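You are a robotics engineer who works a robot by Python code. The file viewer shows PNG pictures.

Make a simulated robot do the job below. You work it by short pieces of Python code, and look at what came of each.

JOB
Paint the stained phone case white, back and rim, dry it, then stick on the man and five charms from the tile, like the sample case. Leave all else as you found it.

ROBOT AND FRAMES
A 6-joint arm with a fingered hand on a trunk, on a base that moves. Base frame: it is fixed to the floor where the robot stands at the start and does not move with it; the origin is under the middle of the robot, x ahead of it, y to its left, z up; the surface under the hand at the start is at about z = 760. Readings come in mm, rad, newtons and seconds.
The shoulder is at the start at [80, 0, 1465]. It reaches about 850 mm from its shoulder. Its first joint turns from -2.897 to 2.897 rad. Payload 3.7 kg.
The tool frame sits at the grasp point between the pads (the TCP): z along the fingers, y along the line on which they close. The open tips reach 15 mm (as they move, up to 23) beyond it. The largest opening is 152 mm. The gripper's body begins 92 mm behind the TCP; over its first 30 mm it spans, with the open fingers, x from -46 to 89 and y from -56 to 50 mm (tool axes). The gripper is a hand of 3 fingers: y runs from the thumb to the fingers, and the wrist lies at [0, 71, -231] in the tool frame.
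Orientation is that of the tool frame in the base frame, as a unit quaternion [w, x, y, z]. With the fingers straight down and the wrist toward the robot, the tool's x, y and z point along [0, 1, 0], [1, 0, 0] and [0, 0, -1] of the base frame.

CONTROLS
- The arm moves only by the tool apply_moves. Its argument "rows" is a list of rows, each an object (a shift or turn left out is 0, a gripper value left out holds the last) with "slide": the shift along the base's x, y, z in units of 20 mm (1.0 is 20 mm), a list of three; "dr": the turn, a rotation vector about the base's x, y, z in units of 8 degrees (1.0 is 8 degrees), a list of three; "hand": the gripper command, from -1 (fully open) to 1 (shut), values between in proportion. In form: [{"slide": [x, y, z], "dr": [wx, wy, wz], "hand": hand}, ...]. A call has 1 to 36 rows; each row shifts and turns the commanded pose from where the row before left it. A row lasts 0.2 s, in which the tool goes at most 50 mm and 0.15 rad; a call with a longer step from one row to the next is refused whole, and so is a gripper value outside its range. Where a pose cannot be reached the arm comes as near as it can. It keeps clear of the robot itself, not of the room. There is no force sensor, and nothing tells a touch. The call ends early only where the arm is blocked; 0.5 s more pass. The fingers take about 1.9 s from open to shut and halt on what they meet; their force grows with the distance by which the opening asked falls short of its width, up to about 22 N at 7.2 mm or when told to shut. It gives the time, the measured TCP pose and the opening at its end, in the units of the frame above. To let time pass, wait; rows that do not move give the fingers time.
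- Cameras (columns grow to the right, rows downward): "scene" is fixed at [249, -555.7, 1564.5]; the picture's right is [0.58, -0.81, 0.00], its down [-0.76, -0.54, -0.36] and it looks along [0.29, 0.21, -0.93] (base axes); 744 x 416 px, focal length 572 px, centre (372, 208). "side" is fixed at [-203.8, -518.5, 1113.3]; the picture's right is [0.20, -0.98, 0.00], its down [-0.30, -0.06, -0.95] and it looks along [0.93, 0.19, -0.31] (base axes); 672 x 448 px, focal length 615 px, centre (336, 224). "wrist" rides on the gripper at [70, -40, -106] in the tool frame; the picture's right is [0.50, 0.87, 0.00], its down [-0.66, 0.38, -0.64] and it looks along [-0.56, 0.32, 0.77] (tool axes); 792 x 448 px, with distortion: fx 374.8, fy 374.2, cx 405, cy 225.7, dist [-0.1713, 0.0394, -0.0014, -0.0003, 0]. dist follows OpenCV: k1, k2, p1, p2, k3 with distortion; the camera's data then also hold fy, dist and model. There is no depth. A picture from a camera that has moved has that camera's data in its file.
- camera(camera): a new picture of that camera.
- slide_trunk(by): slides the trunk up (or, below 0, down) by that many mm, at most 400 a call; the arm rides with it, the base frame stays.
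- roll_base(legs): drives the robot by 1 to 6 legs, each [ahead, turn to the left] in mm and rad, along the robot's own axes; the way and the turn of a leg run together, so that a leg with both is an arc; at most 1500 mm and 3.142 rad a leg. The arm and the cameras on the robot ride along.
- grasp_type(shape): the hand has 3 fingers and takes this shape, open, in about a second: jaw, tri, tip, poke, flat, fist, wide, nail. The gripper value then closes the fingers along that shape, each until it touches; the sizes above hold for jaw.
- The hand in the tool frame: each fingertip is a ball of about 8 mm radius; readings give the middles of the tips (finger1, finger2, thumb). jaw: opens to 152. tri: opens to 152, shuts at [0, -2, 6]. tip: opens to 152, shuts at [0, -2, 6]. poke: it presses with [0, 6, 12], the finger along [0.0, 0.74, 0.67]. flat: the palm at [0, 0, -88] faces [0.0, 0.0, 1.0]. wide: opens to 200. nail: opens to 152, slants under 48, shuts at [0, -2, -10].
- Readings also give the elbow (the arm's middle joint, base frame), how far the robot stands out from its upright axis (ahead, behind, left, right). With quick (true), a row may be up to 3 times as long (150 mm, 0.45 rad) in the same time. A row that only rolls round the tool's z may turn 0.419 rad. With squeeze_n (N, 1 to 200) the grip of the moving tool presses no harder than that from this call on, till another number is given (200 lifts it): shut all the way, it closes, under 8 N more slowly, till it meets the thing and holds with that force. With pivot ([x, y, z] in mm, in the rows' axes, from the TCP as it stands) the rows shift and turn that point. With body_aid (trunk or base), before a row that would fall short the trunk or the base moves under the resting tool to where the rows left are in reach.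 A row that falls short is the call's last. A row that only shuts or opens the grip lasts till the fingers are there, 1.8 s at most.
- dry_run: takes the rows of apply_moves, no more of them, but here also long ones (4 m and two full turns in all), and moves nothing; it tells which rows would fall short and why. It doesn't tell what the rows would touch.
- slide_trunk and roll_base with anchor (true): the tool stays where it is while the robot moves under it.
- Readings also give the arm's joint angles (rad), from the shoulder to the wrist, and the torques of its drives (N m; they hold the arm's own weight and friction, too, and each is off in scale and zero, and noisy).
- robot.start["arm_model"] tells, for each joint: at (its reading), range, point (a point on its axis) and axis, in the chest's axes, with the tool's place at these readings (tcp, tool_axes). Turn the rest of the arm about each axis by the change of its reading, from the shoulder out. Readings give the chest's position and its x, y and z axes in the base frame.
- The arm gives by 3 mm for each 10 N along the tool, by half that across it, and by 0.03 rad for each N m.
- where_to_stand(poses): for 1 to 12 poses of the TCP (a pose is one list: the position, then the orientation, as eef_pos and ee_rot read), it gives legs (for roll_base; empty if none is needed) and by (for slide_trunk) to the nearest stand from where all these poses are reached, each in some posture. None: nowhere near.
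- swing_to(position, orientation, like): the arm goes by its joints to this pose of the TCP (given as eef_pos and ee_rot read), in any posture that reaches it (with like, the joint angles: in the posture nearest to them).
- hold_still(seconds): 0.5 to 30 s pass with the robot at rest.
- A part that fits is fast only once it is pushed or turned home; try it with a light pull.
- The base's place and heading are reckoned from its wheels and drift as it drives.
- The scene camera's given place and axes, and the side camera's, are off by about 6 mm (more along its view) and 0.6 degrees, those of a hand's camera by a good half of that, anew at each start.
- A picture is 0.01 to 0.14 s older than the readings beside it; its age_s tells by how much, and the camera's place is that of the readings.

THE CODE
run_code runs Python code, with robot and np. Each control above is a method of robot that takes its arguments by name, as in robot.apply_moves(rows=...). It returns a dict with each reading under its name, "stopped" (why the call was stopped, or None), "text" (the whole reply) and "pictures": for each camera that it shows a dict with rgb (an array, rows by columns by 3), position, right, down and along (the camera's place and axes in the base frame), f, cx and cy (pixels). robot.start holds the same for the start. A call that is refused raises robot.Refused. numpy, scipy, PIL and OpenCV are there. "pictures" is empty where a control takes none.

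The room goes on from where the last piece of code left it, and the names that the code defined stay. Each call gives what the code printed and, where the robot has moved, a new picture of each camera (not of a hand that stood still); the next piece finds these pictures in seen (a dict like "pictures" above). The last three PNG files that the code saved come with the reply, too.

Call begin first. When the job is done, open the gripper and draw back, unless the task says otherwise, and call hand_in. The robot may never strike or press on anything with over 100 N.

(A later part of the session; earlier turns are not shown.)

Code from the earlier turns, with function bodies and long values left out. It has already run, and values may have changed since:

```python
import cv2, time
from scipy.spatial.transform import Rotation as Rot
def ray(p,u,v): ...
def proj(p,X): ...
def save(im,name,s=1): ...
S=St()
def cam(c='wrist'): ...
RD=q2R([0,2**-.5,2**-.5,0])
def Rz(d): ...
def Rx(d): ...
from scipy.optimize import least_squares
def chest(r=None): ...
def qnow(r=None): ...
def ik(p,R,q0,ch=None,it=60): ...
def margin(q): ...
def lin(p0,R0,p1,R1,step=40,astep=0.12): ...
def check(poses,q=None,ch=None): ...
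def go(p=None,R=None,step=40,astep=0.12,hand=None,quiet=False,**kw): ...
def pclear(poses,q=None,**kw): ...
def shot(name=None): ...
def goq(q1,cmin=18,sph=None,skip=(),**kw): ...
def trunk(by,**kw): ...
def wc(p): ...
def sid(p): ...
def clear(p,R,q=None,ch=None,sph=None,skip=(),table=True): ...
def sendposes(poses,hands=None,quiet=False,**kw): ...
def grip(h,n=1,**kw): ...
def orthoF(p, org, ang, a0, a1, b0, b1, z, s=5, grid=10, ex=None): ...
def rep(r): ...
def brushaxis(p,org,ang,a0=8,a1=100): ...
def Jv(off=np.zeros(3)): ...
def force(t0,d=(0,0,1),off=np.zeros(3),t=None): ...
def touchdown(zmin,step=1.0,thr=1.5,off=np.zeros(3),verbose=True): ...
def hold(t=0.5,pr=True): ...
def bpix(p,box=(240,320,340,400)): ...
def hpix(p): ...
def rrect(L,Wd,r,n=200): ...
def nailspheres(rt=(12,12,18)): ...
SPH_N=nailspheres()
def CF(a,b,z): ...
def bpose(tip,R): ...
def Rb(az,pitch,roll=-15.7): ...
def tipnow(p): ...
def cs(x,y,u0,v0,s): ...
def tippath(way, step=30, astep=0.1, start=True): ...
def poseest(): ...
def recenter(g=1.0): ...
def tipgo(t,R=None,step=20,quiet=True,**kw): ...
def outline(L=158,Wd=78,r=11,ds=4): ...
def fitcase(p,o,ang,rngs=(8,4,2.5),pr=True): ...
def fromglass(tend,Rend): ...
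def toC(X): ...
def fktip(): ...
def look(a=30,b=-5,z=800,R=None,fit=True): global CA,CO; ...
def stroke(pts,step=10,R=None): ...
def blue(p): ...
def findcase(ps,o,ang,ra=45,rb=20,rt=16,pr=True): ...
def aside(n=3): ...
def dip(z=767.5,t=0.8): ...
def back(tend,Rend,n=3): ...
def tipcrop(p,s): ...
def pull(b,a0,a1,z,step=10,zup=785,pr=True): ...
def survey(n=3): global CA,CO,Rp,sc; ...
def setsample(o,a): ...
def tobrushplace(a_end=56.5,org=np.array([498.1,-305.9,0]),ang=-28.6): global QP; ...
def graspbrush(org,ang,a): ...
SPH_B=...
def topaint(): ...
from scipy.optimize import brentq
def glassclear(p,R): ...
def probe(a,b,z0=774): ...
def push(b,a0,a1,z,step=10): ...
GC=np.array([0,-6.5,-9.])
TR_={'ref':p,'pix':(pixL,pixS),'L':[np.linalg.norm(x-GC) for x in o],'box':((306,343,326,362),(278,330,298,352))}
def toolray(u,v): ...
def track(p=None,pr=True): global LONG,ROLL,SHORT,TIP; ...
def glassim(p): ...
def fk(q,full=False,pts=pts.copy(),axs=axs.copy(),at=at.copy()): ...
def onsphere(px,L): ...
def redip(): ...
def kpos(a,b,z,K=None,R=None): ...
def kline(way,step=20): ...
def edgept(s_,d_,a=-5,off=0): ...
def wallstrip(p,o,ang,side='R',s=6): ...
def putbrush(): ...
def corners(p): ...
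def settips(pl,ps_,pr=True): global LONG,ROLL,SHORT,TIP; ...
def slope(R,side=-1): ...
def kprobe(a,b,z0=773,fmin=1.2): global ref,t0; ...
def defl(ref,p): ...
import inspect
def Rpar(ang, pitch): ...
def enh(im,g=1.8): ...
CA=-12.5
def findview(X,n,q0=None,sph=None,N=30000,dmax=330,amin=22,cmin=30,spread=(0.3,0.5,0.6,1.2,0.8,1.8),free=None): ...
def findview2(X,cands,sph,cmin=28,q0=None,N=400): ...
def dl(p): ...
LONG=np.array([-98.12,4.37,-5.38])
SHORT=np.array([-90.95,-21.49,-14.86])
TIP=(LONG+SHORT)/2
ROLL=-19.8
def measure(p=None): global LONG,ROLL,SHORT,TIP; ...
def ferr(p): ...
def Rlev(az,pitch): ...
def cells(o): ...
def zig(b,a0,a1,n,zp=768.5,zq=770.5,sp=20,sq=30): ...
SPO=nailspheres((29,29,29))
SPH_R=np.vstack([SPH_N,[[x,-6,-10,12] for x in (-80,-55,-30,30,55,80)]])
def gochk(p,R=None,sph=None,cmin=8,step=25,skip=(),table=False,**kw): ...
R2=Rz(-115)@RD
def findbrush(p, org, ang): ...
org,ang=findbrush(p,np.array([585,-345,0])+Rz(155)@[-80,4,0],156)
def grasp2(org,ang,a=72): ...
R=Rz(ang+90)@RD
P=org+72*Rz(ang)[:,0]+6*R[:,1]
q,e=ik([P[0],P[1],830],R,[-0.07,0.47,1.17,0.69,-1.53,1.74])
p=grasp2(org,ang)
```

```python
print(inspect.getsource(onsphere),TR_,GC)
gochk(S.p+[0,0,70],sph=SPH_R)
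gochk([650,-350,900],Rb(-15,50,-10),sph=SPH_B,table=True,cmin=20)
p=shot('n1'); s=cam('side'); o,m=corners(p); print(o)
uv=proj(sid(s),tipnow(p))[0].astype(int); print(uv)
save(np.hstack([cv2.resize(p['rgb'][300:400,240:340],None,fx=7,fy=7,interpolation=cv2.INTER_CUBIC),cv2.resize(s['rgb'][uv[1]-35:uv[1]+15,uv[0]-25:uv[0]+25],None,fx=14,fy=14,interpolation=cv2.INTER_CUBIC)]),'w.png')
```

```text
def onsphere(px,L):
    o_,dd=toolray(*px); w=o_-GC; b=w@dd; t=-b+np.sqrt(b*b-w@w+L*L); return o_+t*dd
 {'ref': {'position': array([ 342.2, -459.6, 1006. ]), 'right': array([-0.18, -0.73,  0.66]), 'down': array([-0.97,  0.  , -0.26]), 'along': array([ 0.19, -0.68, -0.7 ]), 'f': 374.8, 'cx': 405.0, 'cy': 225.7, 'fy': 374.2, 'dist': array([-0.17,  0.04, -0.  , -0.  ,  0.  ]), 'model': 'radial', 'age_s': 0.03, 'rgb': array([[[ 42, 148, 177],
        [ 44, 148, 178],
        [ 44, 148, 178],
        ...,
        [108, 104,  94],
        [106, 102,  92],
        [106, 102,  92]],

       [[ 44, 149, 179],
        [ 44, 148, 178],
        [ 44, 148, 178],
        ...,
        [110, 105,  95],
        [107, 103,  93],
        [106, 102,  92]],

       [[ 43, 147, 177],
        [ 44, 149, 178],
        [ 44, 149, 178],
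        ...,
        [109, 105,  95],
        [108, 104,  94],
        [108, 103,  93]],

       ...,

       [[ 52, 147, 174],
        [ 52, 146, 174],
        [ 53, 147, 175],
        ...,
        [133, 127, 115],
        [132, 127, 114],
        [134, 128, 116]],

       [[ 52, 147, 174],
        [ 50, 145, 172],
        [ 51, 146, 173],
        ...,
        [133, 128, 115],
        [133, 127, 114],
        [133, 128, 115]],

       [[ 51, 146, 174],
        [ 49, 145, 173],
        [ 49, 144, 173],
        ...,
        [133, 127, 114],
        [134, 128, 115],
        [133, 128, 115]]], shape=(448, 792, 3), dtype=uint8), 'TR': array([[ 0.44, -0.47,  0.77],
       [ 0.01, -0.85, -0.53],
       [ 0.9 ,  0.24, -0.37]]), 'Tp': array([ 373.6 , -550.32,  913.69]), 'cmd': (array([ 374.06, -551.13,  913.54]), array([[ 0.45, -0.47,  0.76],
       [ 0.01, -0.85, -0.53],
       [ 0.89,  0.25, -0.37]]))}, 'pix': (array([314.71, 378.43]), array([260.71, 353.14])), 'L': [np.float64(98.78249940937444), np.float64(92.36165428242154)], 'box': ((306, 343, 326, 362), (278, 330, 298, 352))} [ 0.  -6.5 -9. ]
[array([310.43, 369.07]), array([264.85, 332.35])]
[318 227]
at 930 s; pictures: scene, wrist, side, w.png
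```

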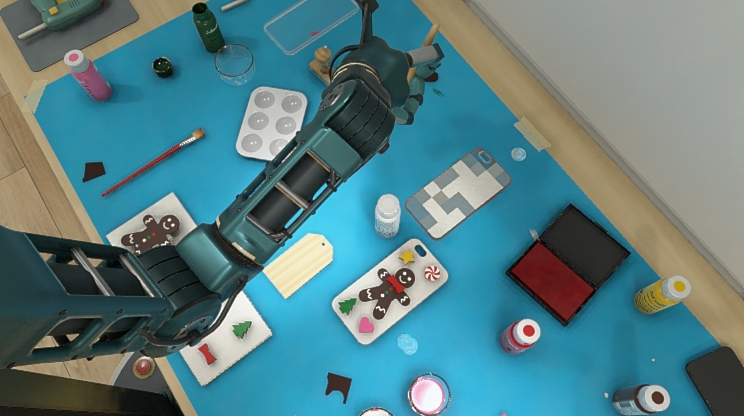

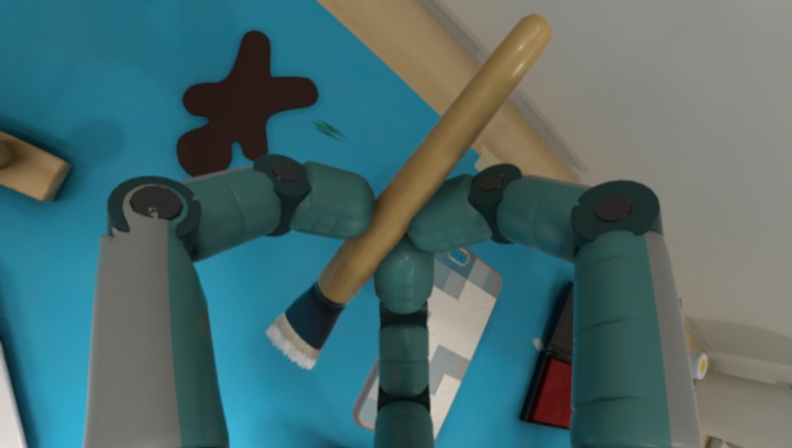

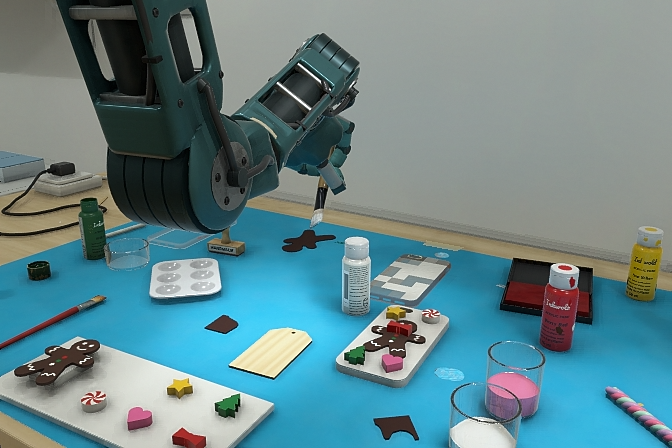

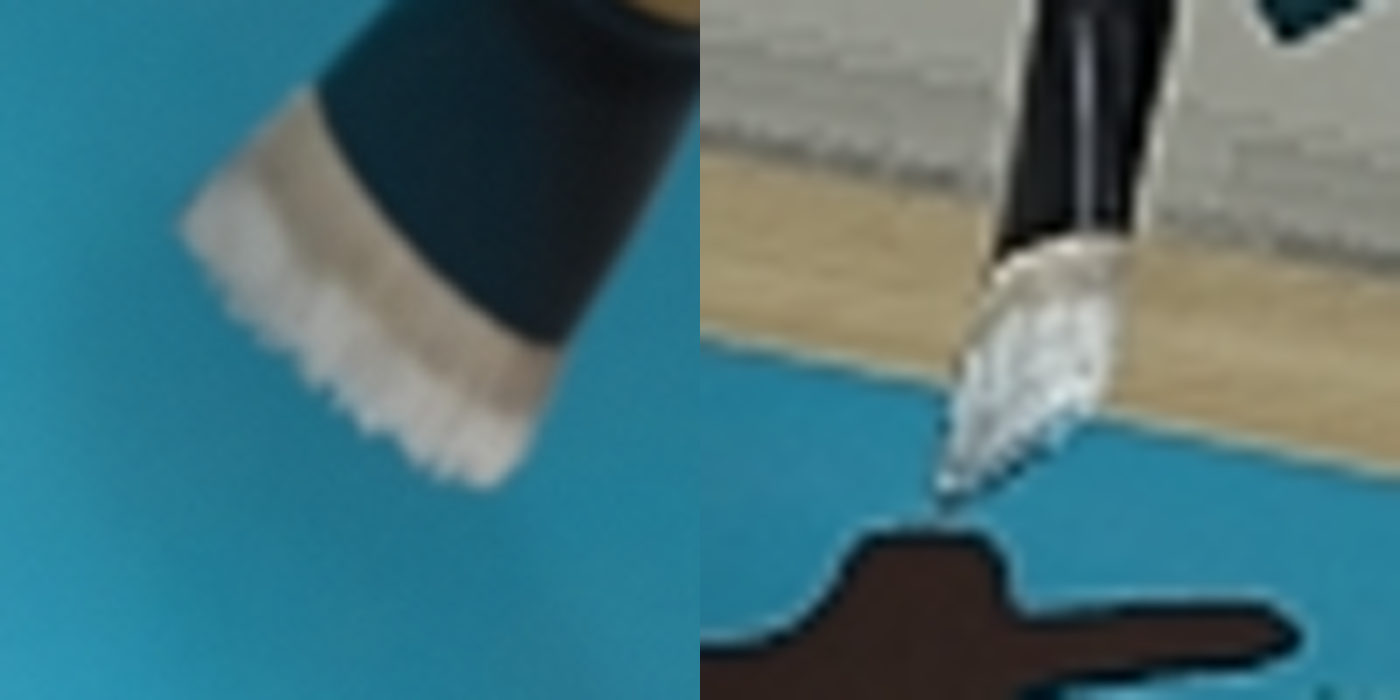

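```python
def tri2(pw,uw,ps_,us):
    a=wc(pw); b=sid(ps_); o1,d1=np.array(a['position']),ray(a,*uw); o2,d2=np.array(b['position']),ray(b,*us)
    d1=d1[1] if isinstance(d1,tuple) else d1; d2=d2[1] if isinstance(d2,tuple) else d2
    t=np.linalg.lstsq(np.c_[d1,-d2],o2-o1,rcond=None)[0]; X=o1+t[0]*d1; return pw['TR'].T@(X-pw['Tp']), np.linalg.norm(X-o2-t[1]*d2)
for uw in o:
    for us in [(310.0,227.2),(321.1,220.4)]:
        X,e=tri2(p,uw,s,us); print(uw,us,X,round(e,1),np.linalg.norm(X-GC).round(1))
for L in ([95,88.5],[88.5,95]):
    A,B=onsphere(o[0],L[0]),onsphere(o[1],L[1]); print(L,A,B,np.linalg.norm(A-B),proj(sid(s),np.array([p['Tp']+p['TR']@A,p['Tp']+p['TR']@B])))
```

```text
[310.43 369.07] (310.0, 227.2) [-91.97   2.99 -14.72] 20.1 92.6
[310.43 369.07] (321.1, 220.4) [-87.51   1.83 -17.1 ] 2.7 88.3
[264.85 332.35] (310.0, 227.2) [-92.12 -22.2   -3.1 ] 0.5 93.6
[264.85 332.35] (321.1, 220.4) [-86.   -22.84  -6.8 ] 16.7 87.6
[95, 88.5] [-94.36   3.62 -13.43] [-86.95 -22.73  -6.21] 28.308624940049373 [[324.43 225.43]
 [309.69 222.99]]
[88.5, 95] [-87.74   1.9  -16.97] [-93.48 -22.05  -2.26] 28.684795296409884 [[323.01 220.11]
 [310.52 228.26]]
at 930 s; pictures: none, as the robot has not moved
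```

```python
LR=[88.0,93.8]   # distances from the grip of the right and the left corner
def settips(pr_,pl_,pr=True):
    global LONG,SHORT,TIP,ROLL
    LONG,SHORT=onsphere(pr_,LR[0]),onsphere(pl_,LR[1]); TIP=(LONG+SHORT)/2   # LONG = right corner, SHORT = left corner
    ROLL=brentq(lambda r:(Rb(0,78,r)@(LONG-SHORT))[2],-70,70)
    if pr: print('tips',LONG,SHORT,'w',round(np.linalg.norm(LONG-SHORT),1),'roll78',round(ROLL,1))
settips(*o); TIP0=TIP.copy()
def Rlev(az,pitch):
    r=brentq(lambda r:(Rb(az,pitch,r)@(LONG-SHORT))[2],-75,75); return Rb(az,pitch,r)
for pitch in (40,50,60,70,80):
    R,x=Rpar(CA,pitch); ax=R@(GC-TIP); ax/=np.linalg.norm(ax); print(pitch,x,'axis in case frame',Rz(CA).T@ax)
    for a in (-92,0,90,125):
        P,_=bpose(CF(a,0,766),R); q,e=ik(P,R,qnow()); print('   ',a,round(e,3),q,clear(P,R,q,sph=SPH_N))
```

```text
tips [-87.22   1.76 -17.25] [-92.28 -22.18  -2.98] w 28.3 roll78 19.1
40 [35.28 55.94] axis in case frame [ 0.92 -0.21  0.33]
    -92 0.012 [ 0.47  0.77  0.16  1.22 -1.61  0.51] (4.8, 'red', 34)
    0 0.218 [ 0.38  0.73  0.43  1.24 -1.6   0.75] (5.8, 'table', 10)
    90 0.419 [ 0.31  0.91  0.17  1.26 -1.45  0.68] (5.8, 'table', 10)
    125 0.498 [ 0.29  0.93  0.17  1.26 -1.41  0.71] (-22.5, 'wall', 28)
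50 [24.81 41.22] axis in case frame [ 0.81 -0.21  0.55]
    -92 0.0 [ 0.52  0.49  0.7   1.32 -1.73  0.53] (2.7, 'red', 34)
    0 0.143 [ 0.41  0.69  0.43  1.34 -1.61  0.48] (16.4, 'table', 12)
    90 0.325 [ 0.32  0.84  0.23  1.39 -1.4   0.43] (16.4, 'table', 12)
    125 0.414 [ 0.31  0.89  0.19  1.38 -1.43  0.45] (1.0, 'wall', 4)
60 [19.26 31.6 ] axis in case frame [ 0.67 -0.21  0.71]
    -92 0.0 [ 0.56  0.39  0.82  1.39 -1.78  0.35] (5.2, 'samp3', 12)
    0 0.103 [ 0.45  0.64  0.43  1.41 -1.65  0.23] (1.9, 'red', 27)
    90 0.29 [ 0.36  0.72  0.43  1.43 -1.56  0.32] (20.8, 'table', 12)
    125 0.365 [ 0.34  0.75  0.43  1.44 -1.53  0.35] (20.7, 'wall', 4)
70 [16.11 24.19] axis in case frame [ 0.51 -0.21  0.84]
    -92 0.0 [ 0.61  0.34  0.83  1.44 -1.84  0.12] (3.2, 'samp3', 12)
    0 0.088 [ 0.48  0.58  0.47  1.47 -1.71  0.01] (-16.8, 'red', 27)
    90 0.271 [ 0.38  0.68  0.43  1.51 -1.61  0.08] (20.7, 'red', 27)
    125 0.344 [ 0.36  0.71  0.43  1.52 -1.57  0.11] (23.9, 'table', 12)
80 [14.46 17.84] axis in case frame [ 0.33 -0.21  0.92]
    -92 0.0 [ 0.65  0.33  0.74  1.46 -1.9  -0.16] (-14.0, 'pinkg', 34)
    0 0.087 [ 0.5   0.48  0.61  1.53 -1.74 -0.13] (-26.7, 'red', 27)
    90 0.279 [ 0.4   0.63  0.43  1.57 -1.68 -0.14] (-7.9, 'red', 27)
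    125 0.35 [ 0.37  0.66  0.43  1.59 -1.64 -0.11] (22.7, 'red', 34)
at 930 s; pictures: none, as the robot has not moved
```

```python
def Rpar(ang,pitch,az0=None):
    e=LONG-SHORT
    f=lambda x:[(Rb(x[0],pitch,x[1])@e)[2],(Rb(x[0],pitch,x[1])@e)@Rz(ang)[:,0]]
    x=least_squares(f,[ang if az0 is None else az0,ROLL]).x; return Rb(x[0],pitch,x[1]),x
for pitch in (45,50,60,70,80):
    R,x=Rpar(CA-90,pitch); ax=R@(GC-TIP); ax/=np.linalg.norm(ax); print(pitch,x,'axis in case frame',Rz(CA).T@ax)
    for a,b in ((-50,48),(90,48),(-50,-45),(90,-45)):
        P,_=bpose(CF(a,b,766),R); q,e=ik(P,R,qnow()); print('   ',a,b,round(e,3),q,clear(P,R,q,sph=SPH_N))
```

```text
45 [-60.88  47.59] axis in case frame [-0.21 -0.87  0.45]
    -50 48 1.04 [-0.34 -0.09  1.6  -1.28 -0.6   3.  ] (-29.2, 'white', 24)
    90 48 0.0 [-0.16  0.3   1.04  1.55  0.4   1.17] (7.0, 'white', 34)
    -50 -45 0.295 [ 0.17 -0.13  1.59 -0.64 -0.12  3.  ] (-9.5, 'samp3', 12)
    90 -45 0.0 [0.09 0.31 1.02 1.38 0.16 1.29] (8.6, 'white', 34)
50 [-65.19  41.22] axis in case frame [-0.21 -0.81  0.55]
    -50 48 1.071 [-0.42 -0.06  1.54 -1.41 -0.69  3.  ] (-27.1, 'white', 24)
    90 48 0.0 [-0.21  0.31  1.    1.44  0.47  1.18] (12.5, 'white', 34)
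    -50 -45 0.0 [ 0.1  -0.14  1.57  1.74  0.17  0.8 ] (-6.6, 'samp3', 12)
    90 -45 0.0 [0.04 0.31 1.01 1.24 0.24 1.33] (-0.8, 'white', 34)
60 [-70.74  31.6 ] axis in case frame [-0.21 -0.67  0.71]
    -50 48 1.098 [-0.54  0.01  1.37 -1.62 -0.84  3.  ] (-20.9, 'white', 24)
    90 48 0.0 [-0.29  0.36  0.87  1.24  0.62  1.2 ] (20.8, 'table', 12)
    -50 -45 0.0 [-0.03 -0.14  1.51  1.3   0.34  1.06] (-6.0, 'white', 24)
    90 -45 0.0 [-0.05  0.32  0.93  1.03  0.41  1.35] (-15.3, 'white', 34)
70 [-73.89  24.19] axis in case frame [-0.21 -0.51  0.84]
    -50 48 1.123 [-0.63  0.09  1.15 -1.79 -0.97  3.  ] (-11.0, 'white', 12)
    90 48 0.0 [-0.36  0.45  0.63  1.05  0.8   1.24] (23.9, 'table', 12)
    -50 -45 0.0 [-0.15 -0.11  1.42  1.1   0.52  1.07] (-27.1, 'white', 24)
    90 -45 0.0 [-0.12  0.37  0.78  0.85  0.58  1.35] (-30.7, 'white', 34)
80 [-75.54  17.84] axis in case frame [-0.21 -0.33  0.92]
    -50 48 1.241 [-0.69  0.26  0.72 -1.97 -1.14  3.  ] (-8.0, 'white', 12)
    90 48 0.043 [-0.41  0.64  0.16  0.83  0.96  1.37] (25.6, 'table', 12)
    -50 -45 0.0 [-0.24 -0.07  1.28  0.96  0.68  1.05] (-43.2, 'white', 24)
    90 -45 0.0 [-0.18  0.49  0.43  0.68  0.84  1.4 ] (-28.9, 'white', 34)
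at 930 s; pictures: none, as the robot has not moved
```

```python
GL=np.array([236.5,-560.5,0])
def jawspheres(r=16):
    L=[]
    for d in [(0.866,0.5),(-0.866,0.5),(0,-1)]:
        d=np.array(d); pip=50+r*0.45
        path=[(r,6,10),(r+8,-2,10),(r+16,-10,11),((r+16+pip)/2,-25,10),(pip,-40,12),(pip*0.67+13,-56,11),(pip*0.33+25,-72,11),(38,-88,11)]
        for rr,z,s in path: L.append([*(d*rr),z,s])
    L+=[[0,0,-118,54],[0,20,-160,46],[0,45,-200,44],[0,71,-231,48],[82,-47,-116,24],[62,-36,-125,18]]
    return np.array(L,float)
def leanaxis(H,el=50):
    h=Rz(H)[:,0]; d=h*np.cos(np.radians(el))+np.array([0,0,np.sin(np.radians(el))]); return GL-16*h+[0,0,769],d,h
def frame_x(d,g):
    y=np.cross([0,0,1.],d); y=-y/np.linalg.norm(y); R=np.stack([d,y,np.cross(d,y)],1); return R@Rx(g)
def frame_z(z,g):
    y=np.cross(z,[0,0,1.]); y/=np.linalg.norm(y); R=np.stack([np.cross(y,z),y,z],1); return R@Rz(g)
cp,cR=chest(); seeds=[np.array(s_) for s_ in ([0.8,0.1,1.8,1.0,-1.5,0.5],[0.4,0.2,1.5,-0.6,-1.5,-1.5],[0.6,0.1,1.7,0.3,-1.0,2.0],[0.2,0.0,1.8,-0.3,-0.8,-2.5])]
def feas(P,R,sph,ch):
    o=[]
    for s_ in seeds:
        q,e=ik(P,R,s_,ch)
        if e<1e-3 and margin(q)>0.1: o.append((clear(P,R,q,ch=ch,sph=sph,skip=('whiteg',))[0],q))
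    return max(o,key=lambda t:t[0]) if o else (-99,None)
for dz in (0,80):
  ch=(cp+[0,0,dz],cR)
  for H in range(-180,180,30):
    Tc,d,h=leanaxis(H); a=[];b=[]
    for g in range(-120,121,30):
        R=frame_x(d,g); P=Tc+125*d-R@GC; c,q=feas(P,R,SPO,ch)
        if c>15: a.append(g)
    for g in range(-180,180,30):
        R=frame_z(-d,g); c=min(feas(Tc+L*d-R@[0,0,6],R,jawspheres(30),ch)[0] for L in (100,180))
        if c>12: b.append(g)
    print(dz,H,a,b)
print(frame_x(leanaxis(0)[1],0))
```

```text
0 -180 [0] [-150, 150]
0 -150 [60] [-180]
0 -120 [-30, 30, 60] []
0 -90 [-60, -30, 0, 30] []
0 -60 [-60, 0] []
0 -30 [-30] []
0 0 [-30] []
0 30 [-90, -60] [-30, 30]
0 60 [] []
0 90 [] []
0 120 [] []
0 150 [30, 60] [150]
80 -180 [-30, 0, 30] [-180, -150, -120, 150]
80 -150 [0, 60] [-180, -120, -90, 150]
80 -120 [30, 60] [-180, -150, -90]
80 -90 [-30, 0, 30] [-150, -60, -30]
80 -60 [-60, 0] [-150, -60, -30]
80 -30 [-30, 0] [-30]
80 0 [-30] [0]
80 30 [-90, -60] [-60, 0, 30]
80 60 [-90] [60]
80 90 [] []
80 120 [] []
80 150 [0, 30, 60] [-150, -120, 150]
[[ 0.64  0.    0.77]
 [ 0.   -1.    0.  ]
 [ 0.77  0.   -0.64]]
at 930 s; pictures: none, as the robot has not moved
```

```python
ch=(cp+[0,0,80],cR); print(qnow())
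for H in (-165,-150,-135,-120):
    Tc,d,h=leanaxis(H)
    for g in range(-30,106,15):
        R=frame_x(d,g); P=Tc+125*d-R@GC; c,q=feas(P,R,SPO,ch)
        if c>15: print('cross',H,g,c,q,'z',R[:,2])
    for g in range(-180,180,30):
        R=frame_z(-d,g); r_=[feas(Tc+L*d-R@[0,0,6],R,jawspheres(30),ch) for L in (100,180)]
        if min(x[0] for x in r_)>12: print('   axial',H,g,r_[0],r_[1],'x',R[:,0])
```

```text
[-0.13  0.15  1.77  0.7  -1.26  1.12]
cross -165 -30 61.9 [ 0.54  0.2   1.23 -0.86 -1.63 -2.76] z [-0.77  0.31 -0.56]
cross -165 -15 69.3 [ 0.45  0.03  1.46 -0.95 -1.49 -2.75] z [-0.78  0.06 -0.62]
cross -165 0 64.2 [ 0.36 -0.13  1.6  -1.07 -1.31 -2.67] z [-0.74 -0.2  -0.64]
cross -165 15 17.0 [ 0.29 -0.28  1.65 -1.24 -1.12 -2.5 ] z [-0.65 -0.44 -0.62]
cross -165 75 27.7 [ 1.72 -0.32  1.01  2.1  -1.51 -0.31] z [ 0.06 -0.98 -0.17]
   axial -165 -180 (58.9, array([ 1.63, -0.08,  1.62,  0.93, -1.36,  2.61])) (67.4, array([ 1.76,  0.01,  1.75,  0.94, -1.6 ,  2.71])) x [-0.74 -0.2  -0.64]
   axial -165 -120 (58.9, array([ 1.41, -0.07,  1.76,  0.2 , -1.42, -2.44])) (75.1, array([ 1.57,  0.02,  1.89,  0.24, -1.68, -2.53])) x [-0.59  0.74 -0.32]
   axial -165 150 (56.3, array([ 1.68,  0.01,  1.43,  1.17, -1.6 ,  2.07])) (60.1, array([ 1.8 ,  0.09,  1.57,  1.19, -1.79,  2.23])) x [-0.51 -0.65 -0.56]
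cross -150 -15 69.3 [ 0.42 -0.06  1.55 -0.95 -1.3  -2.9 ] z [-0.77 -0.15 -0.62]
cross -150 0 34.7 [ 0.39 -0.23  1.68 -1.04 -1.06 -2.81] z [-0.66 -0.38 -0.64]
cross -150 45 19.9 [ 1.08 -0.5   1.52  2.53 -0.57 -0.36] z [-0.12 -0.88 -0.45]
cross -150 60 38.2 [ 1.67 -0.38  1.28  1.96 -1.29 -0.07] z [ 0.1  -0.94 -0.32]
cross -150 75 27.7 [ 1.9  -0.17  0.91  1.77 -1.76 -0.17] z [ 0.31 -0.94 -0.17]
   axial -150 -180 (58.9, array([ 1.55,  0.07,  1.45,  0.95, -1.49,  2.48])) (68.7, array([ 1.65,  0.18,  1.54,  0.95, -1.69,  2.59])) x [-0.66 -0.38 -0.64]
   axial -150 -120 (58.9, array([ 1.37,  0.04,  1.64,  0.26, -1.46, -2.65])) (82.8, array([ 1.48,  0.15,  1.73,  0.28, -1.69, -2.71])) x [-0.76  0.56 -0.32]
   axial -150 -90 (56.3, array([ 1.28,  0.11,  1.57, -0.  , -1.68, -2.16])) (95.3, array([ 1.4 ,  0.22,  1.66, -0.  , -1.88, -2.28])) x [-0.5   0.87  0.  ]
   axial -150 150 (56.3, array([ 1.58,  0.18,  1.22,  1.14, -1.73,  1.96])) (70.3, array([ 1.67,  0.27,  1.33,  1.17, -1.88,  2.11])) x [-0.32 -0.76 -0.56]
cross -135 30 18.2 [ 1.06 -0.48  1.67  1.97 -0.38  0.16] z [-0.12 -0.82 -0.56]
cross -135 45 46.0 [ 1.55 -0.41  1.48  1.78 -1.09  0.16] z [ 0.12 -0.88 -0.45]
cross -135 60 38.2 [ 1.8  -0.24  1.19  1.7  -1.58  0.07] z [ 0.34 -0.88 -0.32]
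cross -135 75 27.7 [-1.27 -0.63  0.7  -1.8  -1.83 -0.99] z [ 0.54 -0.82 -0.17]
   axial -135 -180 (58.9, array([ 1.46,  0.22,  1.25,  0.94, -1.6 ,  2.34])) (95.6, array([ 1.52,  0.34,  1.31,  0.95, -1.76,  2.45])) x [-0.54 -0.54 -0.64]
   axial -135 -120 (58.9, array([ 1.3 ,  0.14,  1.51,  0.29, -1.49, -2.85])) (103.7, array([ 1.39,  0.27,  1.56,  0.31, -1.69, -2.87])) x [-0.88  0.34 -0.32]
   axial -135 -90 (56.3, array([ 1.22,  0.2 ,  1.45, -0.  , -1.65, -2.35])) (117.6, array([ 1.31,  0.32,  1.5 , -0.  , -1.83, -2.44])) x [-0.71  0.71  0.  ]
cross -120 30 54.0 [ 1.4  -0.41  1.63  1.55 -0.92  0.39] z [ 0.1  -0.82 -0.56]
cross -120 45 46.0 [ 1.68 -0.27  1.4   1.58 -1.43  0.25] z [ 0.34 -0.82 -0.45]
cross -120 60 38.2 [ 1.78 -0.07  1.04  1.56 -1.78  0.1 ] z [ 0.56 -0.76 -0.32]
   axial -120 -180 (50.9, array([ 1.36,  0.36,  1.04,  0.9 , -1.69,  2.19])) (96.3, array([ 1.4 ,  0.49,  1.06,  0.91, -1.81,  2.28])) x [-0.38 -0.66 -0.64]
   axial -120 -150 (56.6, array([ 1.31,  0.27,  1.27,  0.65, -1.54,  2.72])) (87.0, array([ 1.36,  0.41,  1.29,  0.66, -1.69,  2.77])) x [-0.76 -0.32 -0.56]
   axial -120 -90 (52.8, array([ 1.14,  0.28,  1.34, -0.  , -1.62, -2.54])) (105.2, array([ 1.21,  0.42,  1.36, -0.  , -1.77, -2.61])) x [-0.87  0.5   0.  ]
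at 930 s; pictures: none, as the robot has not moved
```

```python
def gclear(P,R,sp):
    C=P+sp[:,:3]@R.T; rr=np.hypot(C[:,0]-GL[0],C[:,1]-GL[1])
    d=np.hypot(np.maximum(0,np.abs(rr-27)-1.5),np.maximum(0,C[:,2]-810.5))-sp[:,3]; return round(float(d.min()),1),int(d.argmin())
def brushsph():
    ax=(GC-TIP)/np.linalg.norm(GC-TIP); e=(LONG-SHORT)/np.linalg.norm(LONG-SHORT); e2=np.cross(np.cross(ax,e),ax); e2/=np.linalg.norm(e2)
    B=[[*LONG,2],[*SHORT,2]]
    for d,hw,r in [(12,8.5,4),(22,6,4.5),(35,3.5,5.5),(42,2,6.5),(50,0,7.5),(58,0,8),(65,0,8.3),(80,0,8)]:
        for sg in (1,-1): B.append([*(TIP+ax*d+sg*hw*e2),r])
    return np.array(B)
axb=(GC-TIP)/np.linalg.norm(GC-TIP); Rax=Rot.align_vectors([[1,0,0]],[axb])[0].as_matrix()
SP26=nailspheres((25,25,28))
for H in (-120,-135):
  for el,off in ((55,-14),(60,-10),(63,-6)):
    for g in (30,45,60):
        h=Rz(H)[:,0]; d=h*np.cos(np.radians(el))+np.array([0,0,np.sin(np.radians(el))]); R=frame_x(d,g)@Rax
        zlow=min((R@(LONG-TIP))[2],(R@(SHORT-TIP))[2]); Tc=GL+off*h+[0,0,767.5-zlow]; P=Tc-R@TIP
        c,q=feas(P,R,SPO,ch)
        print(H,el,g,'zlow',round(zlow,1),'brush',gclear(P,R,brushsph()),'closed',gclear(P,R,SPH_N),'open',gclear(P,R,SP26),c,q)
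```

```text
-120 55 30 zlow -2.6 brush (1.4, 12) closed (0.3, 10) open (-0.1, 10) 29.8 [ 1.28 -0.44  1.5   1.76 -0.82  0.05]
-120 55 45 zlow -0.5 brush (-0.0, 12) closed (0.5, 10) open (1.2, 10) 20.2 [ 1.66 -0.3   1.27  1.6  -1.42 -0.02]
-120 55 60 zlow -1.4 brush (-0.9, 1) closed (1.9, 10) open (2.0, 10) 14.0 [ 1.79 -0.08  0.91  1.5  -1.78 -0.17]
-120 60 30 zlow -2.7 brush (3.4, 10) closed (1.7, 11) open (0.5, 10) 31.2 [ 1.23 -0.45  1.47  1.87 -0.79 -0.13]
-120 60 45 zlow -0.9 brush (2.4, 12) closed (1.7, 10) open (2.1, 10) 22.9 [ 1.66 -0.31  1.26  1.61 -1.41 -0.13]
-120 60 60 zlow -0.8 brush (2.3, 12) closed (2.4, 10) open (3.2, 10) 16.6 [ 1.79 -0.1   0.93  1.48 -1.78 -0.26]
-120 63 30 zlow -2.7 brush (2.3, 10) closed (3.0, 11) open (1.9, 10) 32.0 [ 1.21 -0.45  1.45  1.93 -0.78 -0.24]
-120 63 45 zlow -1.1 brush (1.7, 10) closed (4.1, 10) open (3.9, 10) 24.4 [ 1.66 -0.31  1.25  1.62 -1.41 -0.2 ]
-120 63 60 zlow -0.4 brush (1.5, 10) closed (4.5, 10) open (5.2, 9) 18.1 [ 1.79 -0.1   0.93  1.47 -1.77 -0.32]
-135 55 30 zlow -2.6 brush (1.4, 12) closed (0.3, 10) open (-0.1, 10) -17.8 [ 0.72 -0.47  1.52 -0.03  0.31  2.14]
-135 55 45 zlow -0.5 brush (-0.0, 12) closed (0.5, 10) open (1.2, 10) 20.2 [ 1.38 -0.41  1.34  1.98 -1.   -0.18]
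-135 55 60 zlow -1.4 brush (-0.9, 1) closed (1.9, 10) open (2.0, 10) 14.0 [ 1.76 -0.24  1.06  1.7  -1.56 -0.2 ]
-135 60 30 zlow -2.7 brush (3.4, 10) closed (1.7, 11) open (0.5, 10) -24.5 [ 0.61 -0.46  1.48  0.32  0.38  1.75]
-135 60 45 zlow -0.9 brush (2.4, 12) closed (1.7, 10) open (2.1, 10) 22.9 [ 1.32 -0.42  1.32  2.05 -0.96 -0.32]
-135 60 60 zlow -0.8 brush (2.3, 12) closed (2.4, 10) open (3.2, 10) 16.6 [ 1.74 -0.26  1.07  1.69 -1.55 -0.29]
-135 63 30 zlow -2.7 brush (2.3, 10) closed (3.0, 11) open (1.9, 10) -25.5 [ 0.56 -0.46  1.46  0.43  0.43  1.62]
-135 63 45 zlow -1.1 brush (1.7, 10) closed (4.1, 10) open (3.9, 10) 24.4 [ 1.3  -0.42  1.31  2.08 -0.95 -0.39]
-135 63 60 zlow -0.4 brush (1.5, 10) closed (4.5, 10) open (5.2, 9) 18.1 [ 1.74 -0.26  1.07  1.68 -1.54 -0.34]
at 930 s; pictures: none, as the robot has not moved
```

```python
def putdown(xy,ang=155.6):
    R=Rz(ang+90)@RD
    gochk([xy[0],xy[1],850],R,sph=SPH_R,table=True,cmin=10); gochk([xy[0],xy[1],775],sph=SPH_R,step=15); go([xy[0],xy[1],768],step=6,quiet=True)
    touchdown(757,1.0,1.6,verbose=False); print(S.p)
    grip(0.7); grip(0.45); hold(0.7,False); go(S.p+[0,0,40],step=15,quiet=True); return wc(shot('r2'))
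p=putdown([588,-358])
org,ang=findbrush(p,org,ang); save(orthoF(p,org,ang,-10,180,-30,30,767,4),'o.png')
```

```text
[ 588. -358.  757.]
0.7 gap 21.9 [[13.3, 6.3, -12.7], [-12.3, 6.0, -11.4], [-0.3, -22.5, -10.0]] [588.2, -357.8, 755.8]
0.45 gap 44.6 [[23.8, 13.5, -9.9], [-24.6, 13.7, -10.1], [-0.5, -33.9, -10.1]] [588.0, -356.3, 757.6]
brush [ 653.91 -381.2     0.  ] 153.78124983078936 [12.25  8.5 ]
at 947 s; pictures: scene, wrist, side, o.png
```

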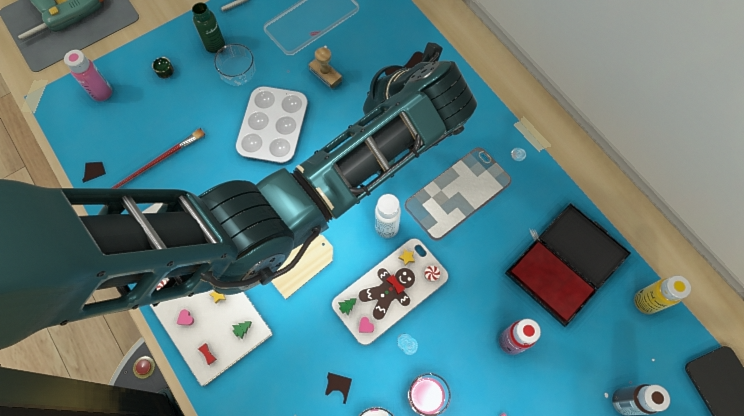

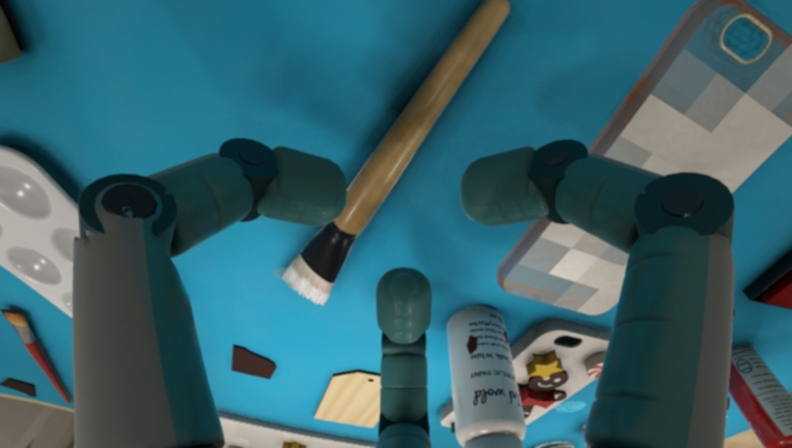

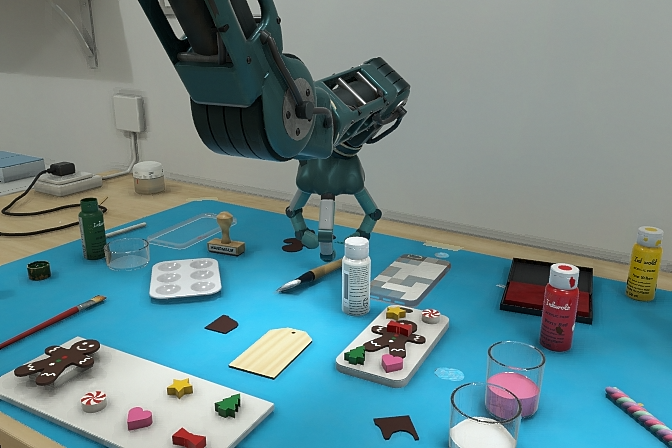

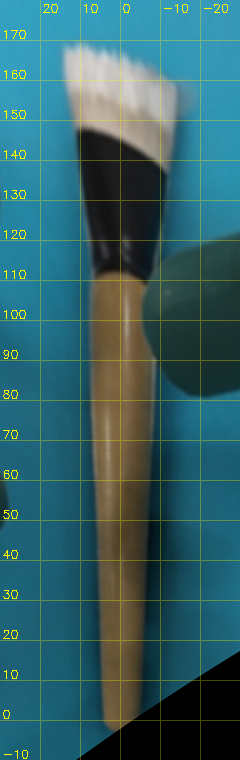

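```python
p=grasp2(org,ang,47); assert S.last['finger_gap']>9
SPH_R2=np.vstack([SPH_N,[[x,-6,-10,13] for x in (-115,-95,-70,-45,30,45)]])
gochk(S.p+[0,0,70],sph=SPH_R2); gochk([655,-350,915],Rb(-15,50,-10),sph=SPH_R2,table=True,cmin=20)
p=shot('n1'); s=cam('side'); LR=[113,118.8]
uv=proj(sid(s),p['Tp']+p['TR']@[-115,-10,-10])[0].astype(int); print(uv)
save(np.hstack([cv2.resize(p['rgb'][320:420,220:320],None,fx=7,fy=7,interpolation=cv2.INTER_CUBIC),cv2.resize(s['rgb'][uv[1]-35:uv[1]+15,uv[0]-25:uv[0]+25],None,fx=14,fy=14,interpolation=cv2.INTER_CUBIC)]),'w.png')
```

```text
recenter [ 0.08  0.87 -1.2 ]
z 757.0 [608.7, -367.1, 758.6]
1.0 gap 26.9 [[18.3, 10.6, -10.0], [-17.7, 10.9, -10.7], [0.0, -20.8, -9.9]] [608.6, -366.6, 758.6]
hold 955.1 15.6 [[11.4, 7.1, -10.8], [-9.5, 6.6, -11.6], [0.4, -19.4, -10.6]] [608.5, -365.5, 758.2] [0.99, 12.58, -0.03, 4.04, 0.05, 0.06, -0.07]
1.0 gap 12.0 [[9.6, 5.0, -11.3], [-7.8, 4.3, -11.6], [0.0, -19.0, -10.1]] [608.2, -367.1, 764.5]
hold 957.4 12.2 [[9.6, 5.0, -11.3], [-7.8, 4.3, -11.6], [0.0, -19.0, -10.1]] [608.2, -367.1, 764.5] [0.45, 13.89, -0.04, 4.88, 0.54, 0.08, -0.07]
[315 228]
at 962 s; pictures: scene, wrist, side, w.png
```

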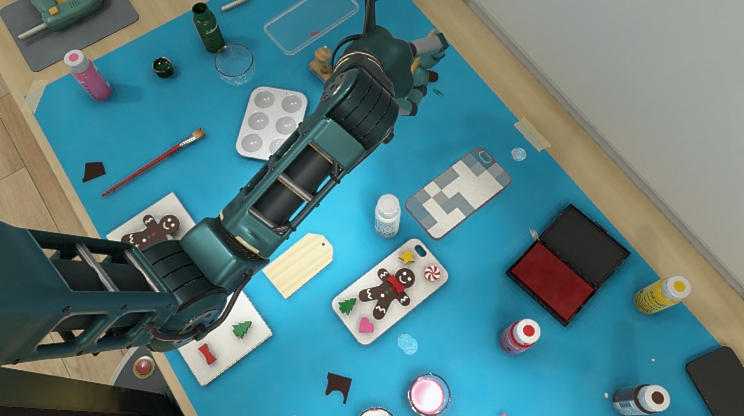

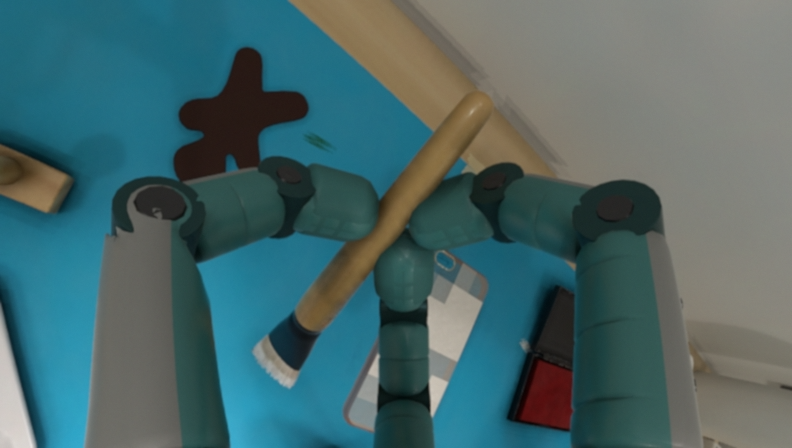

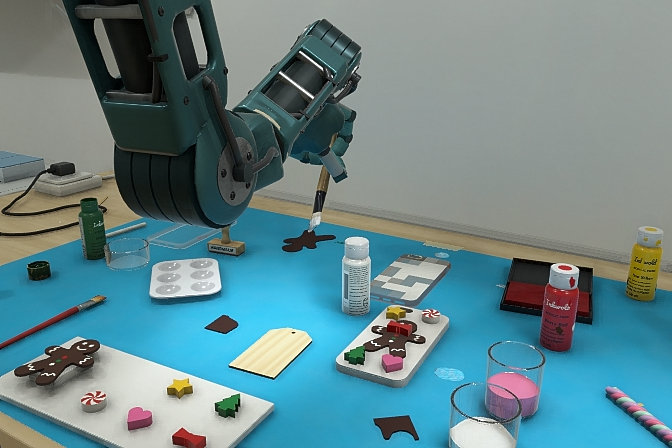

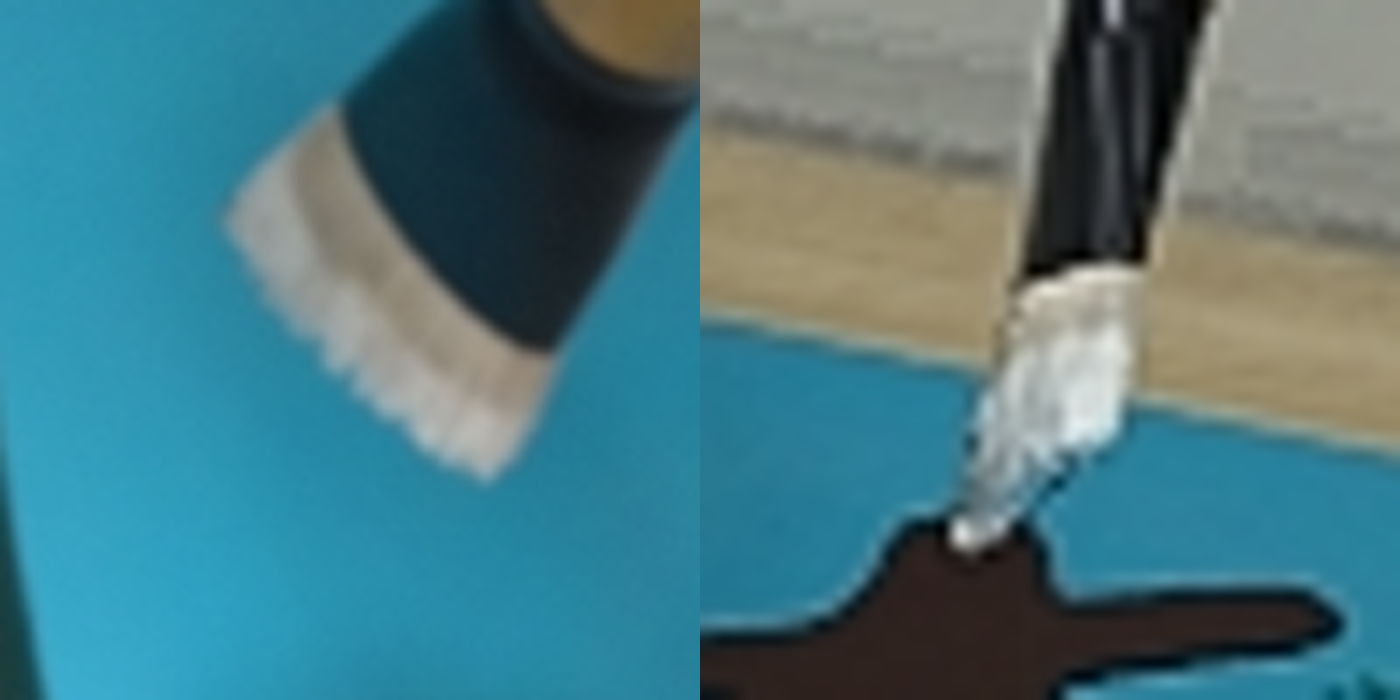

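```python
A,e1=tri2(p,(289.5,388.8),s,(318.8,223.9)); B,e2=tri2(p,(251.2,350.7),s,(308.4,231.8)); print(A,e1,np.linalg.norm(A-GC),B,e2,np.linalg.norm(B-GC))
LR=[np.linalg.norm(A-GC),np.linalg.norm(B-GC)]; settips((289.5,388.8),(251.2,350.7))
axb=(GC-TIP)/np.linalg.norm(GC-TIP); Rax=Rot.align_vectors([[1,0,0]],[axb])[0].as_matrix()
def leanpose(H,el,off,g,zl=767.0):
    h=Rz(H)[:,0]; d=h*np.cos(np.radians(el))+np.array([0,0,np.sin(np.radians(el))]); R=frame_x(d,g)@Rax
    zlow=min((R@(LONG-TIP))[2],(R@(SHORT-TIP))[2]); Tc=GL+off*h+[0,0,zl-zlow]; return Tc,R
for H in (-120,-135):
  for el,off in ((55,-14),(58,-13),(70,-6)):
    for g in (30,40,50):
        Tc,R=leanpose(H,el,off,g); P=Tc-R@TIP
        c,q=feas(P,R,SPO,ch)
        print(H,el,g,'edge',Rz(H).T@R@(LONG-SHORT),'brush',gclear(P,R,brushsph()),'open',gclear(P,R,SPO),c,q)
```

```text
[-111.52   -0.68  -18.06] 1.6019001190888151 112.03749731082213 [-116.59  -23.73   -1.32] 0.3291728204336399 118.10525550135877
tips [-111.52   -0.68  -18.06] [-116.59  -23.72   -1.32] w 28.9 roll78 21.1
-120 55 30 edge [  0.93 -28.1    6.81] brush (1.7, 12) open (14.3, 10) 50.6 [ 1.34 -0.44  1.61  1.62 -0.87  0.19]
-120 55 40 edge [  4.96 -28.22   3.99] brush (0.7, 12) open (14.2, 10) 44.1 [ 1.59 -0.36  1.47  1.58 -1.27  0.12]
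-120 55 50 edge [  8.95 -27.48   1.19] brush (-0.2, 12) open (14.6, 10) 37.7 [ 1.73 -0.24  1.28  1.55 -1.56  0.04]
-120 58 30 edge [  0.57 -28.1    6.85] brush (4.0, 12) open (14.6, 10) 49.1 [ 1.31 -0.46  1.6   1.68 -0.83  0.1 ]
-120 58 40 edge [  4.75 -28.22   4.24] brush (2.6, 1) open (14.1, 10) 46.2 [ 1.58 -0.38  1.47  1.6  -1.26  0.05]
-120 58 50 edge [  8.88 -27.48   1.66] brush (1.3, 1) open (14.0, 10) 40.3 [ 1.73 -0.26  1.3   1.55 -1.56 -0.02]
-120 70 30 edge [ -0.87 -28.1    6.82] brush (8.0, 0) open (17.9, 11) 29.8 [ 1.15 -0.49  1.53  1.99 -0.73 -0.36]
-120 70 40 edge [  3.76 -28.22   5.14] brush (7.3, 1) open (17.1, 11) 53.0 [ 1.54 -0.42  1.44  1.69 -1.22 -0.25]
-120 70 50 edge [  8.34 -27.48   3.47] brush (6.4, 1) open (16.7, 11) 49.2 [ 1.72 -0.31  1.31  1.55 -1.55 -0.26]
-135 55 30 edge [  0.93 -28.1    6.81] brush (1.7, 12) open (14.3, 10) -4.8 [ 0.88 -0.5   1.63  2.45 -0.27 -0.4 ]
-135 55 40 edge [  4.96 -28.22   3.99] brush (0.7, 12) open (14.2, 10) 44.1 [ 1.29 -0.47  1.52  1.94 -0.79 -0.05]
-135 55 50 edge [  8.95 -27.48   1.19] brush (-0.2, 12) open (14.6, 10) 37.7 [ 1.61 -0.38  1.37  1.76 -1.25 -0.04]
-135 58 30 edge [  0.57 -28.1    6.85] brush (4.0, 12) open (14.6, 10) -15.8 [ 0.79 -0.5   1.62 -0.3   0.26  2.34]
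-135 58 40 edge [  4.75 -28.22   4.24] brush (2.6, 1) open (14.1, 10) 39.9 [ 1.23 -0.48  1.52  2.02 -0.75 -0.16]
-135 58 50 edge [  8.88 -27.48   1.66] brush (1.3, 1) open (14.0, 10) 40.3 [ 1.59 -0.4   1.38  1.78 -1.22 -0.1 ]
-135 70 30 edge [ -0.87 -28.1    6.82] brush (8.0, 0) open (17.9, 11) -38.8 [ 0.46 -0.48  1.53  0.68  0.47  1.27]
-135 70 40 edge [  3.76 -28.22   5.14] brush (7.3, 1) open (17.1, 11) 4.4 [ 0.95 -0.49  1.47  2.47 -0.61 -0.72]
-135 70 50 edge [  8.34 -27.48   3.47] brush (6.4, 1) open (16.7, 11) 49.2 [ 1.47 -0.44  1.38  1.88 -1.14 -0.38]
at 962 s; pictures: none, as the robot has not moved
```

```python
trunk(80)
SPH_B=np.vstack([SPH_N,brushsph(),[[45,-6,-8,8]]])
Tc,R=leanpose(-120,70,-5,42); P=Tc+[0,0,85]-R@TIP
q,e=ik(P,R,[1.54,-0.42,1.44,1.69,-1.22,-0.25]); print(q,e,clear(P,R,q,sph=SPH_B))
goq(q,cmin=25,sph=SPH_B); print(S.last['finger_gap'])
tipgo(Tc+[0,0,55],R,step=10); recenter(0.6); tipgo(Tc+[0,0,50],R,step=10); p=shot('l1'); s=cam('side')
def drawglass(im,pp):
    t=np.linspace(0,2*np.pi,40)
    for z,r in ((810,27.5),(775,25)):
        for u in proj(pp,np.c_[GL[0]+r*np.cos(t),GL[1]+r*np.sin(t),np.full(40,z)]): cv2.circle(im,(int(u[0]),int(u[1])),1,(255,0,0),-1)
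    for X in (LONG,SHORT):
        u=proj(pp,p['Tp']+p['TR']@X)[0]; cv2.circle(im,(int(u[0]),int(u[1])),1,(0,255,0),-1)
    return im
save(np.hstack([drawglass(p['rgb'].copy(),wc(p))[280:448,180:380],drawglass(s['rgb'].copy(),sid(s))[280:448,400:600]]),'w.png',4); print(tipnow(p),Tc)
```

```text
trunk [58.2, -270.2, 1412.7] [654.5, -351.1, 993.3] None
[ 1.6  -0.52  1.85  1.56 -1.29  0.07] 8.886644621152048e-06 (39.0, 'whiteg', 31)
t 967.8 cmd [ 215.26 -599.71  958.29] err [0.04 0.91 3.81] aerr [0.04 0.03 0.16] fk [-0.85  1.12  3.23] gap 12.3 tq [0.81, -1.05, -0.02, 5.17, 0.88, -0.24, -0.27]
12.3
recenter [0.58 0.51 1.43]
[ 239.35 -556.35  819.58] [ 239.   -556.17  769.4 ]
at 970 s; pictures: scene, wrist, side, w.png
```

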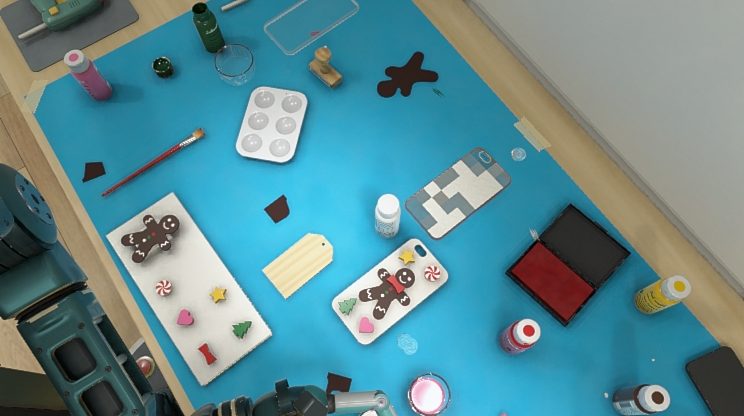

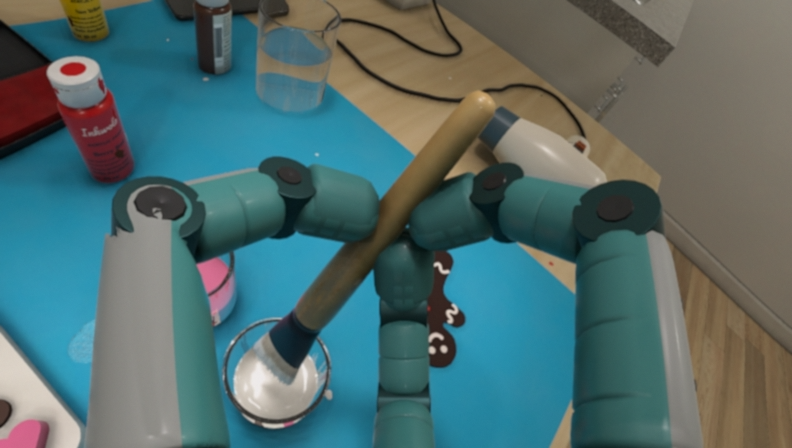

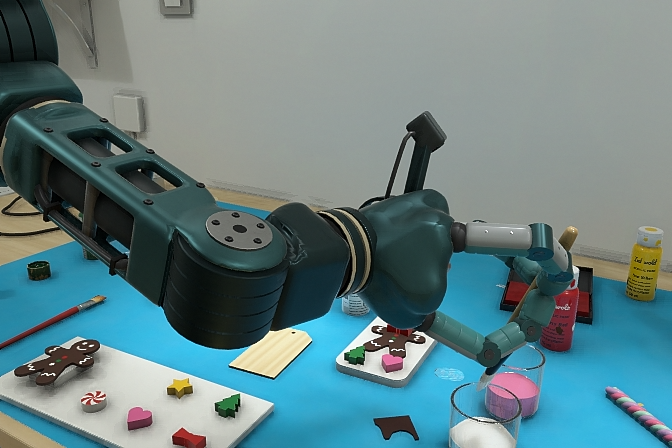

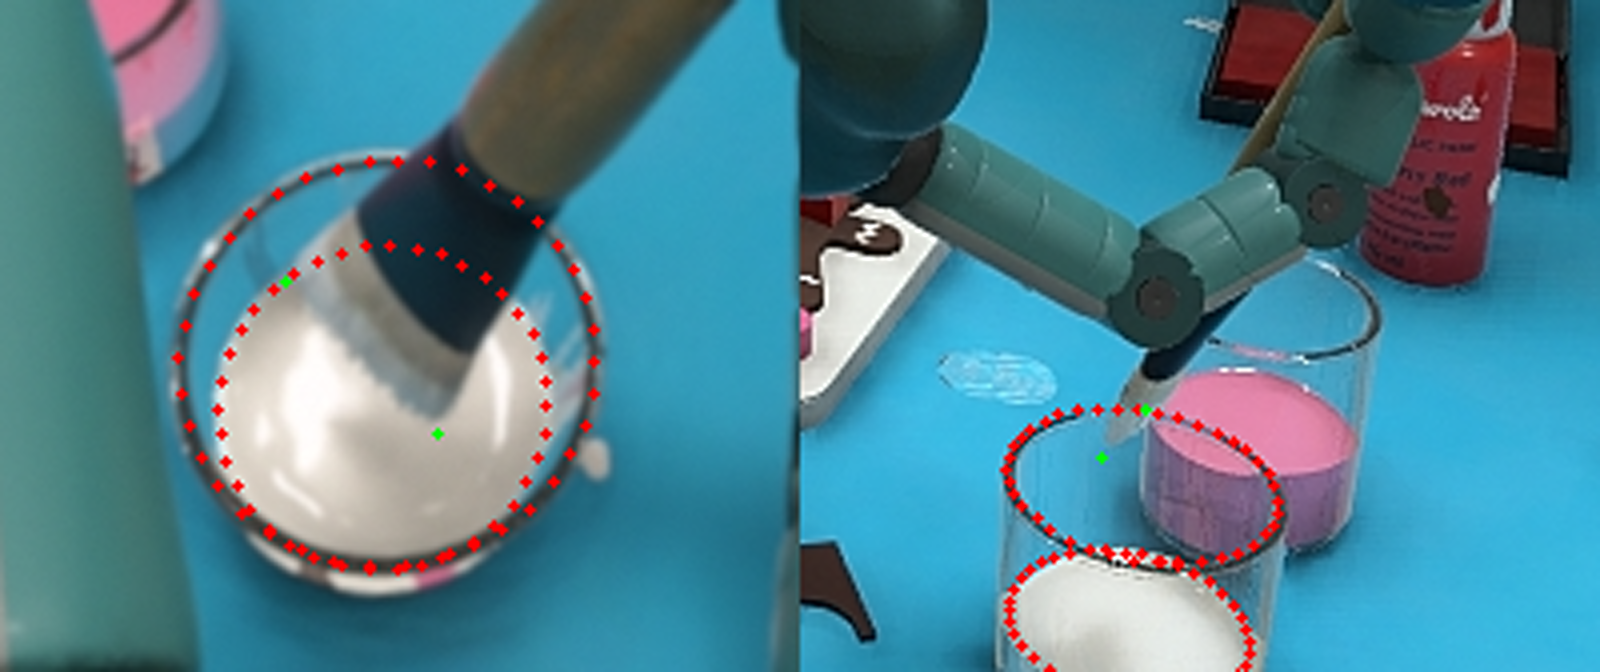

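```python
settips((289.6,384.8),(253.2,347.8))
axb=(GC-TIP)/np.linalg.norm(GC-TIP); Rax=Rot.align_vectors([[1,0,0]],[axb])[0].as_matrix()
Tc,R=leanpose(-120,70,-6,42,772); tipgo(Tc+[0,0,45],R,step=10); tipgo(Tc,R,step=8)
Tc,R=leanpose(-120,57,-13,42,767); print(gclear(Tc-R@TIP,R,brushsph())); 
ps=tippath([(Tc,R)],step=3,astep=0.04); print(check(ps)[0],pclear(ps,sph=SPO,skip=('whiteg',))); sendposes(ps)
p=shot('l2'); s=cam('side')
save(np.hstack([drawglass(p['rgb'].copy(),wc(p))[280:448,180:380],drawglass(s['rgb'].copy(),sid(s))[280:448,400:600]]),'w.png',4); print(tipnow(p),Tc)
```

```text
tips [-111.69   -1.02  -15.89] [-116.53  -23.18    0.61] w 28.1 roll78 21.2
(1.9, 12)
True (45.2, 'table', 12)
t 973.8 cmd [ 208.24 -611.84  858.89] err [0.16 0.04 0.71] aerr [0.09 0.22 0.09] fk [-0.32 -0.09  1.86] gap 12.4 tq [0.11, 0.85, -0.06, 4.65, 0.97, -0.4, -0.22]
[ 243.64 -548.25  770.9 ] [ 243.   -549.24  768.9 ]
at 974 s; pictures: scene, wrist, side, w.png
```

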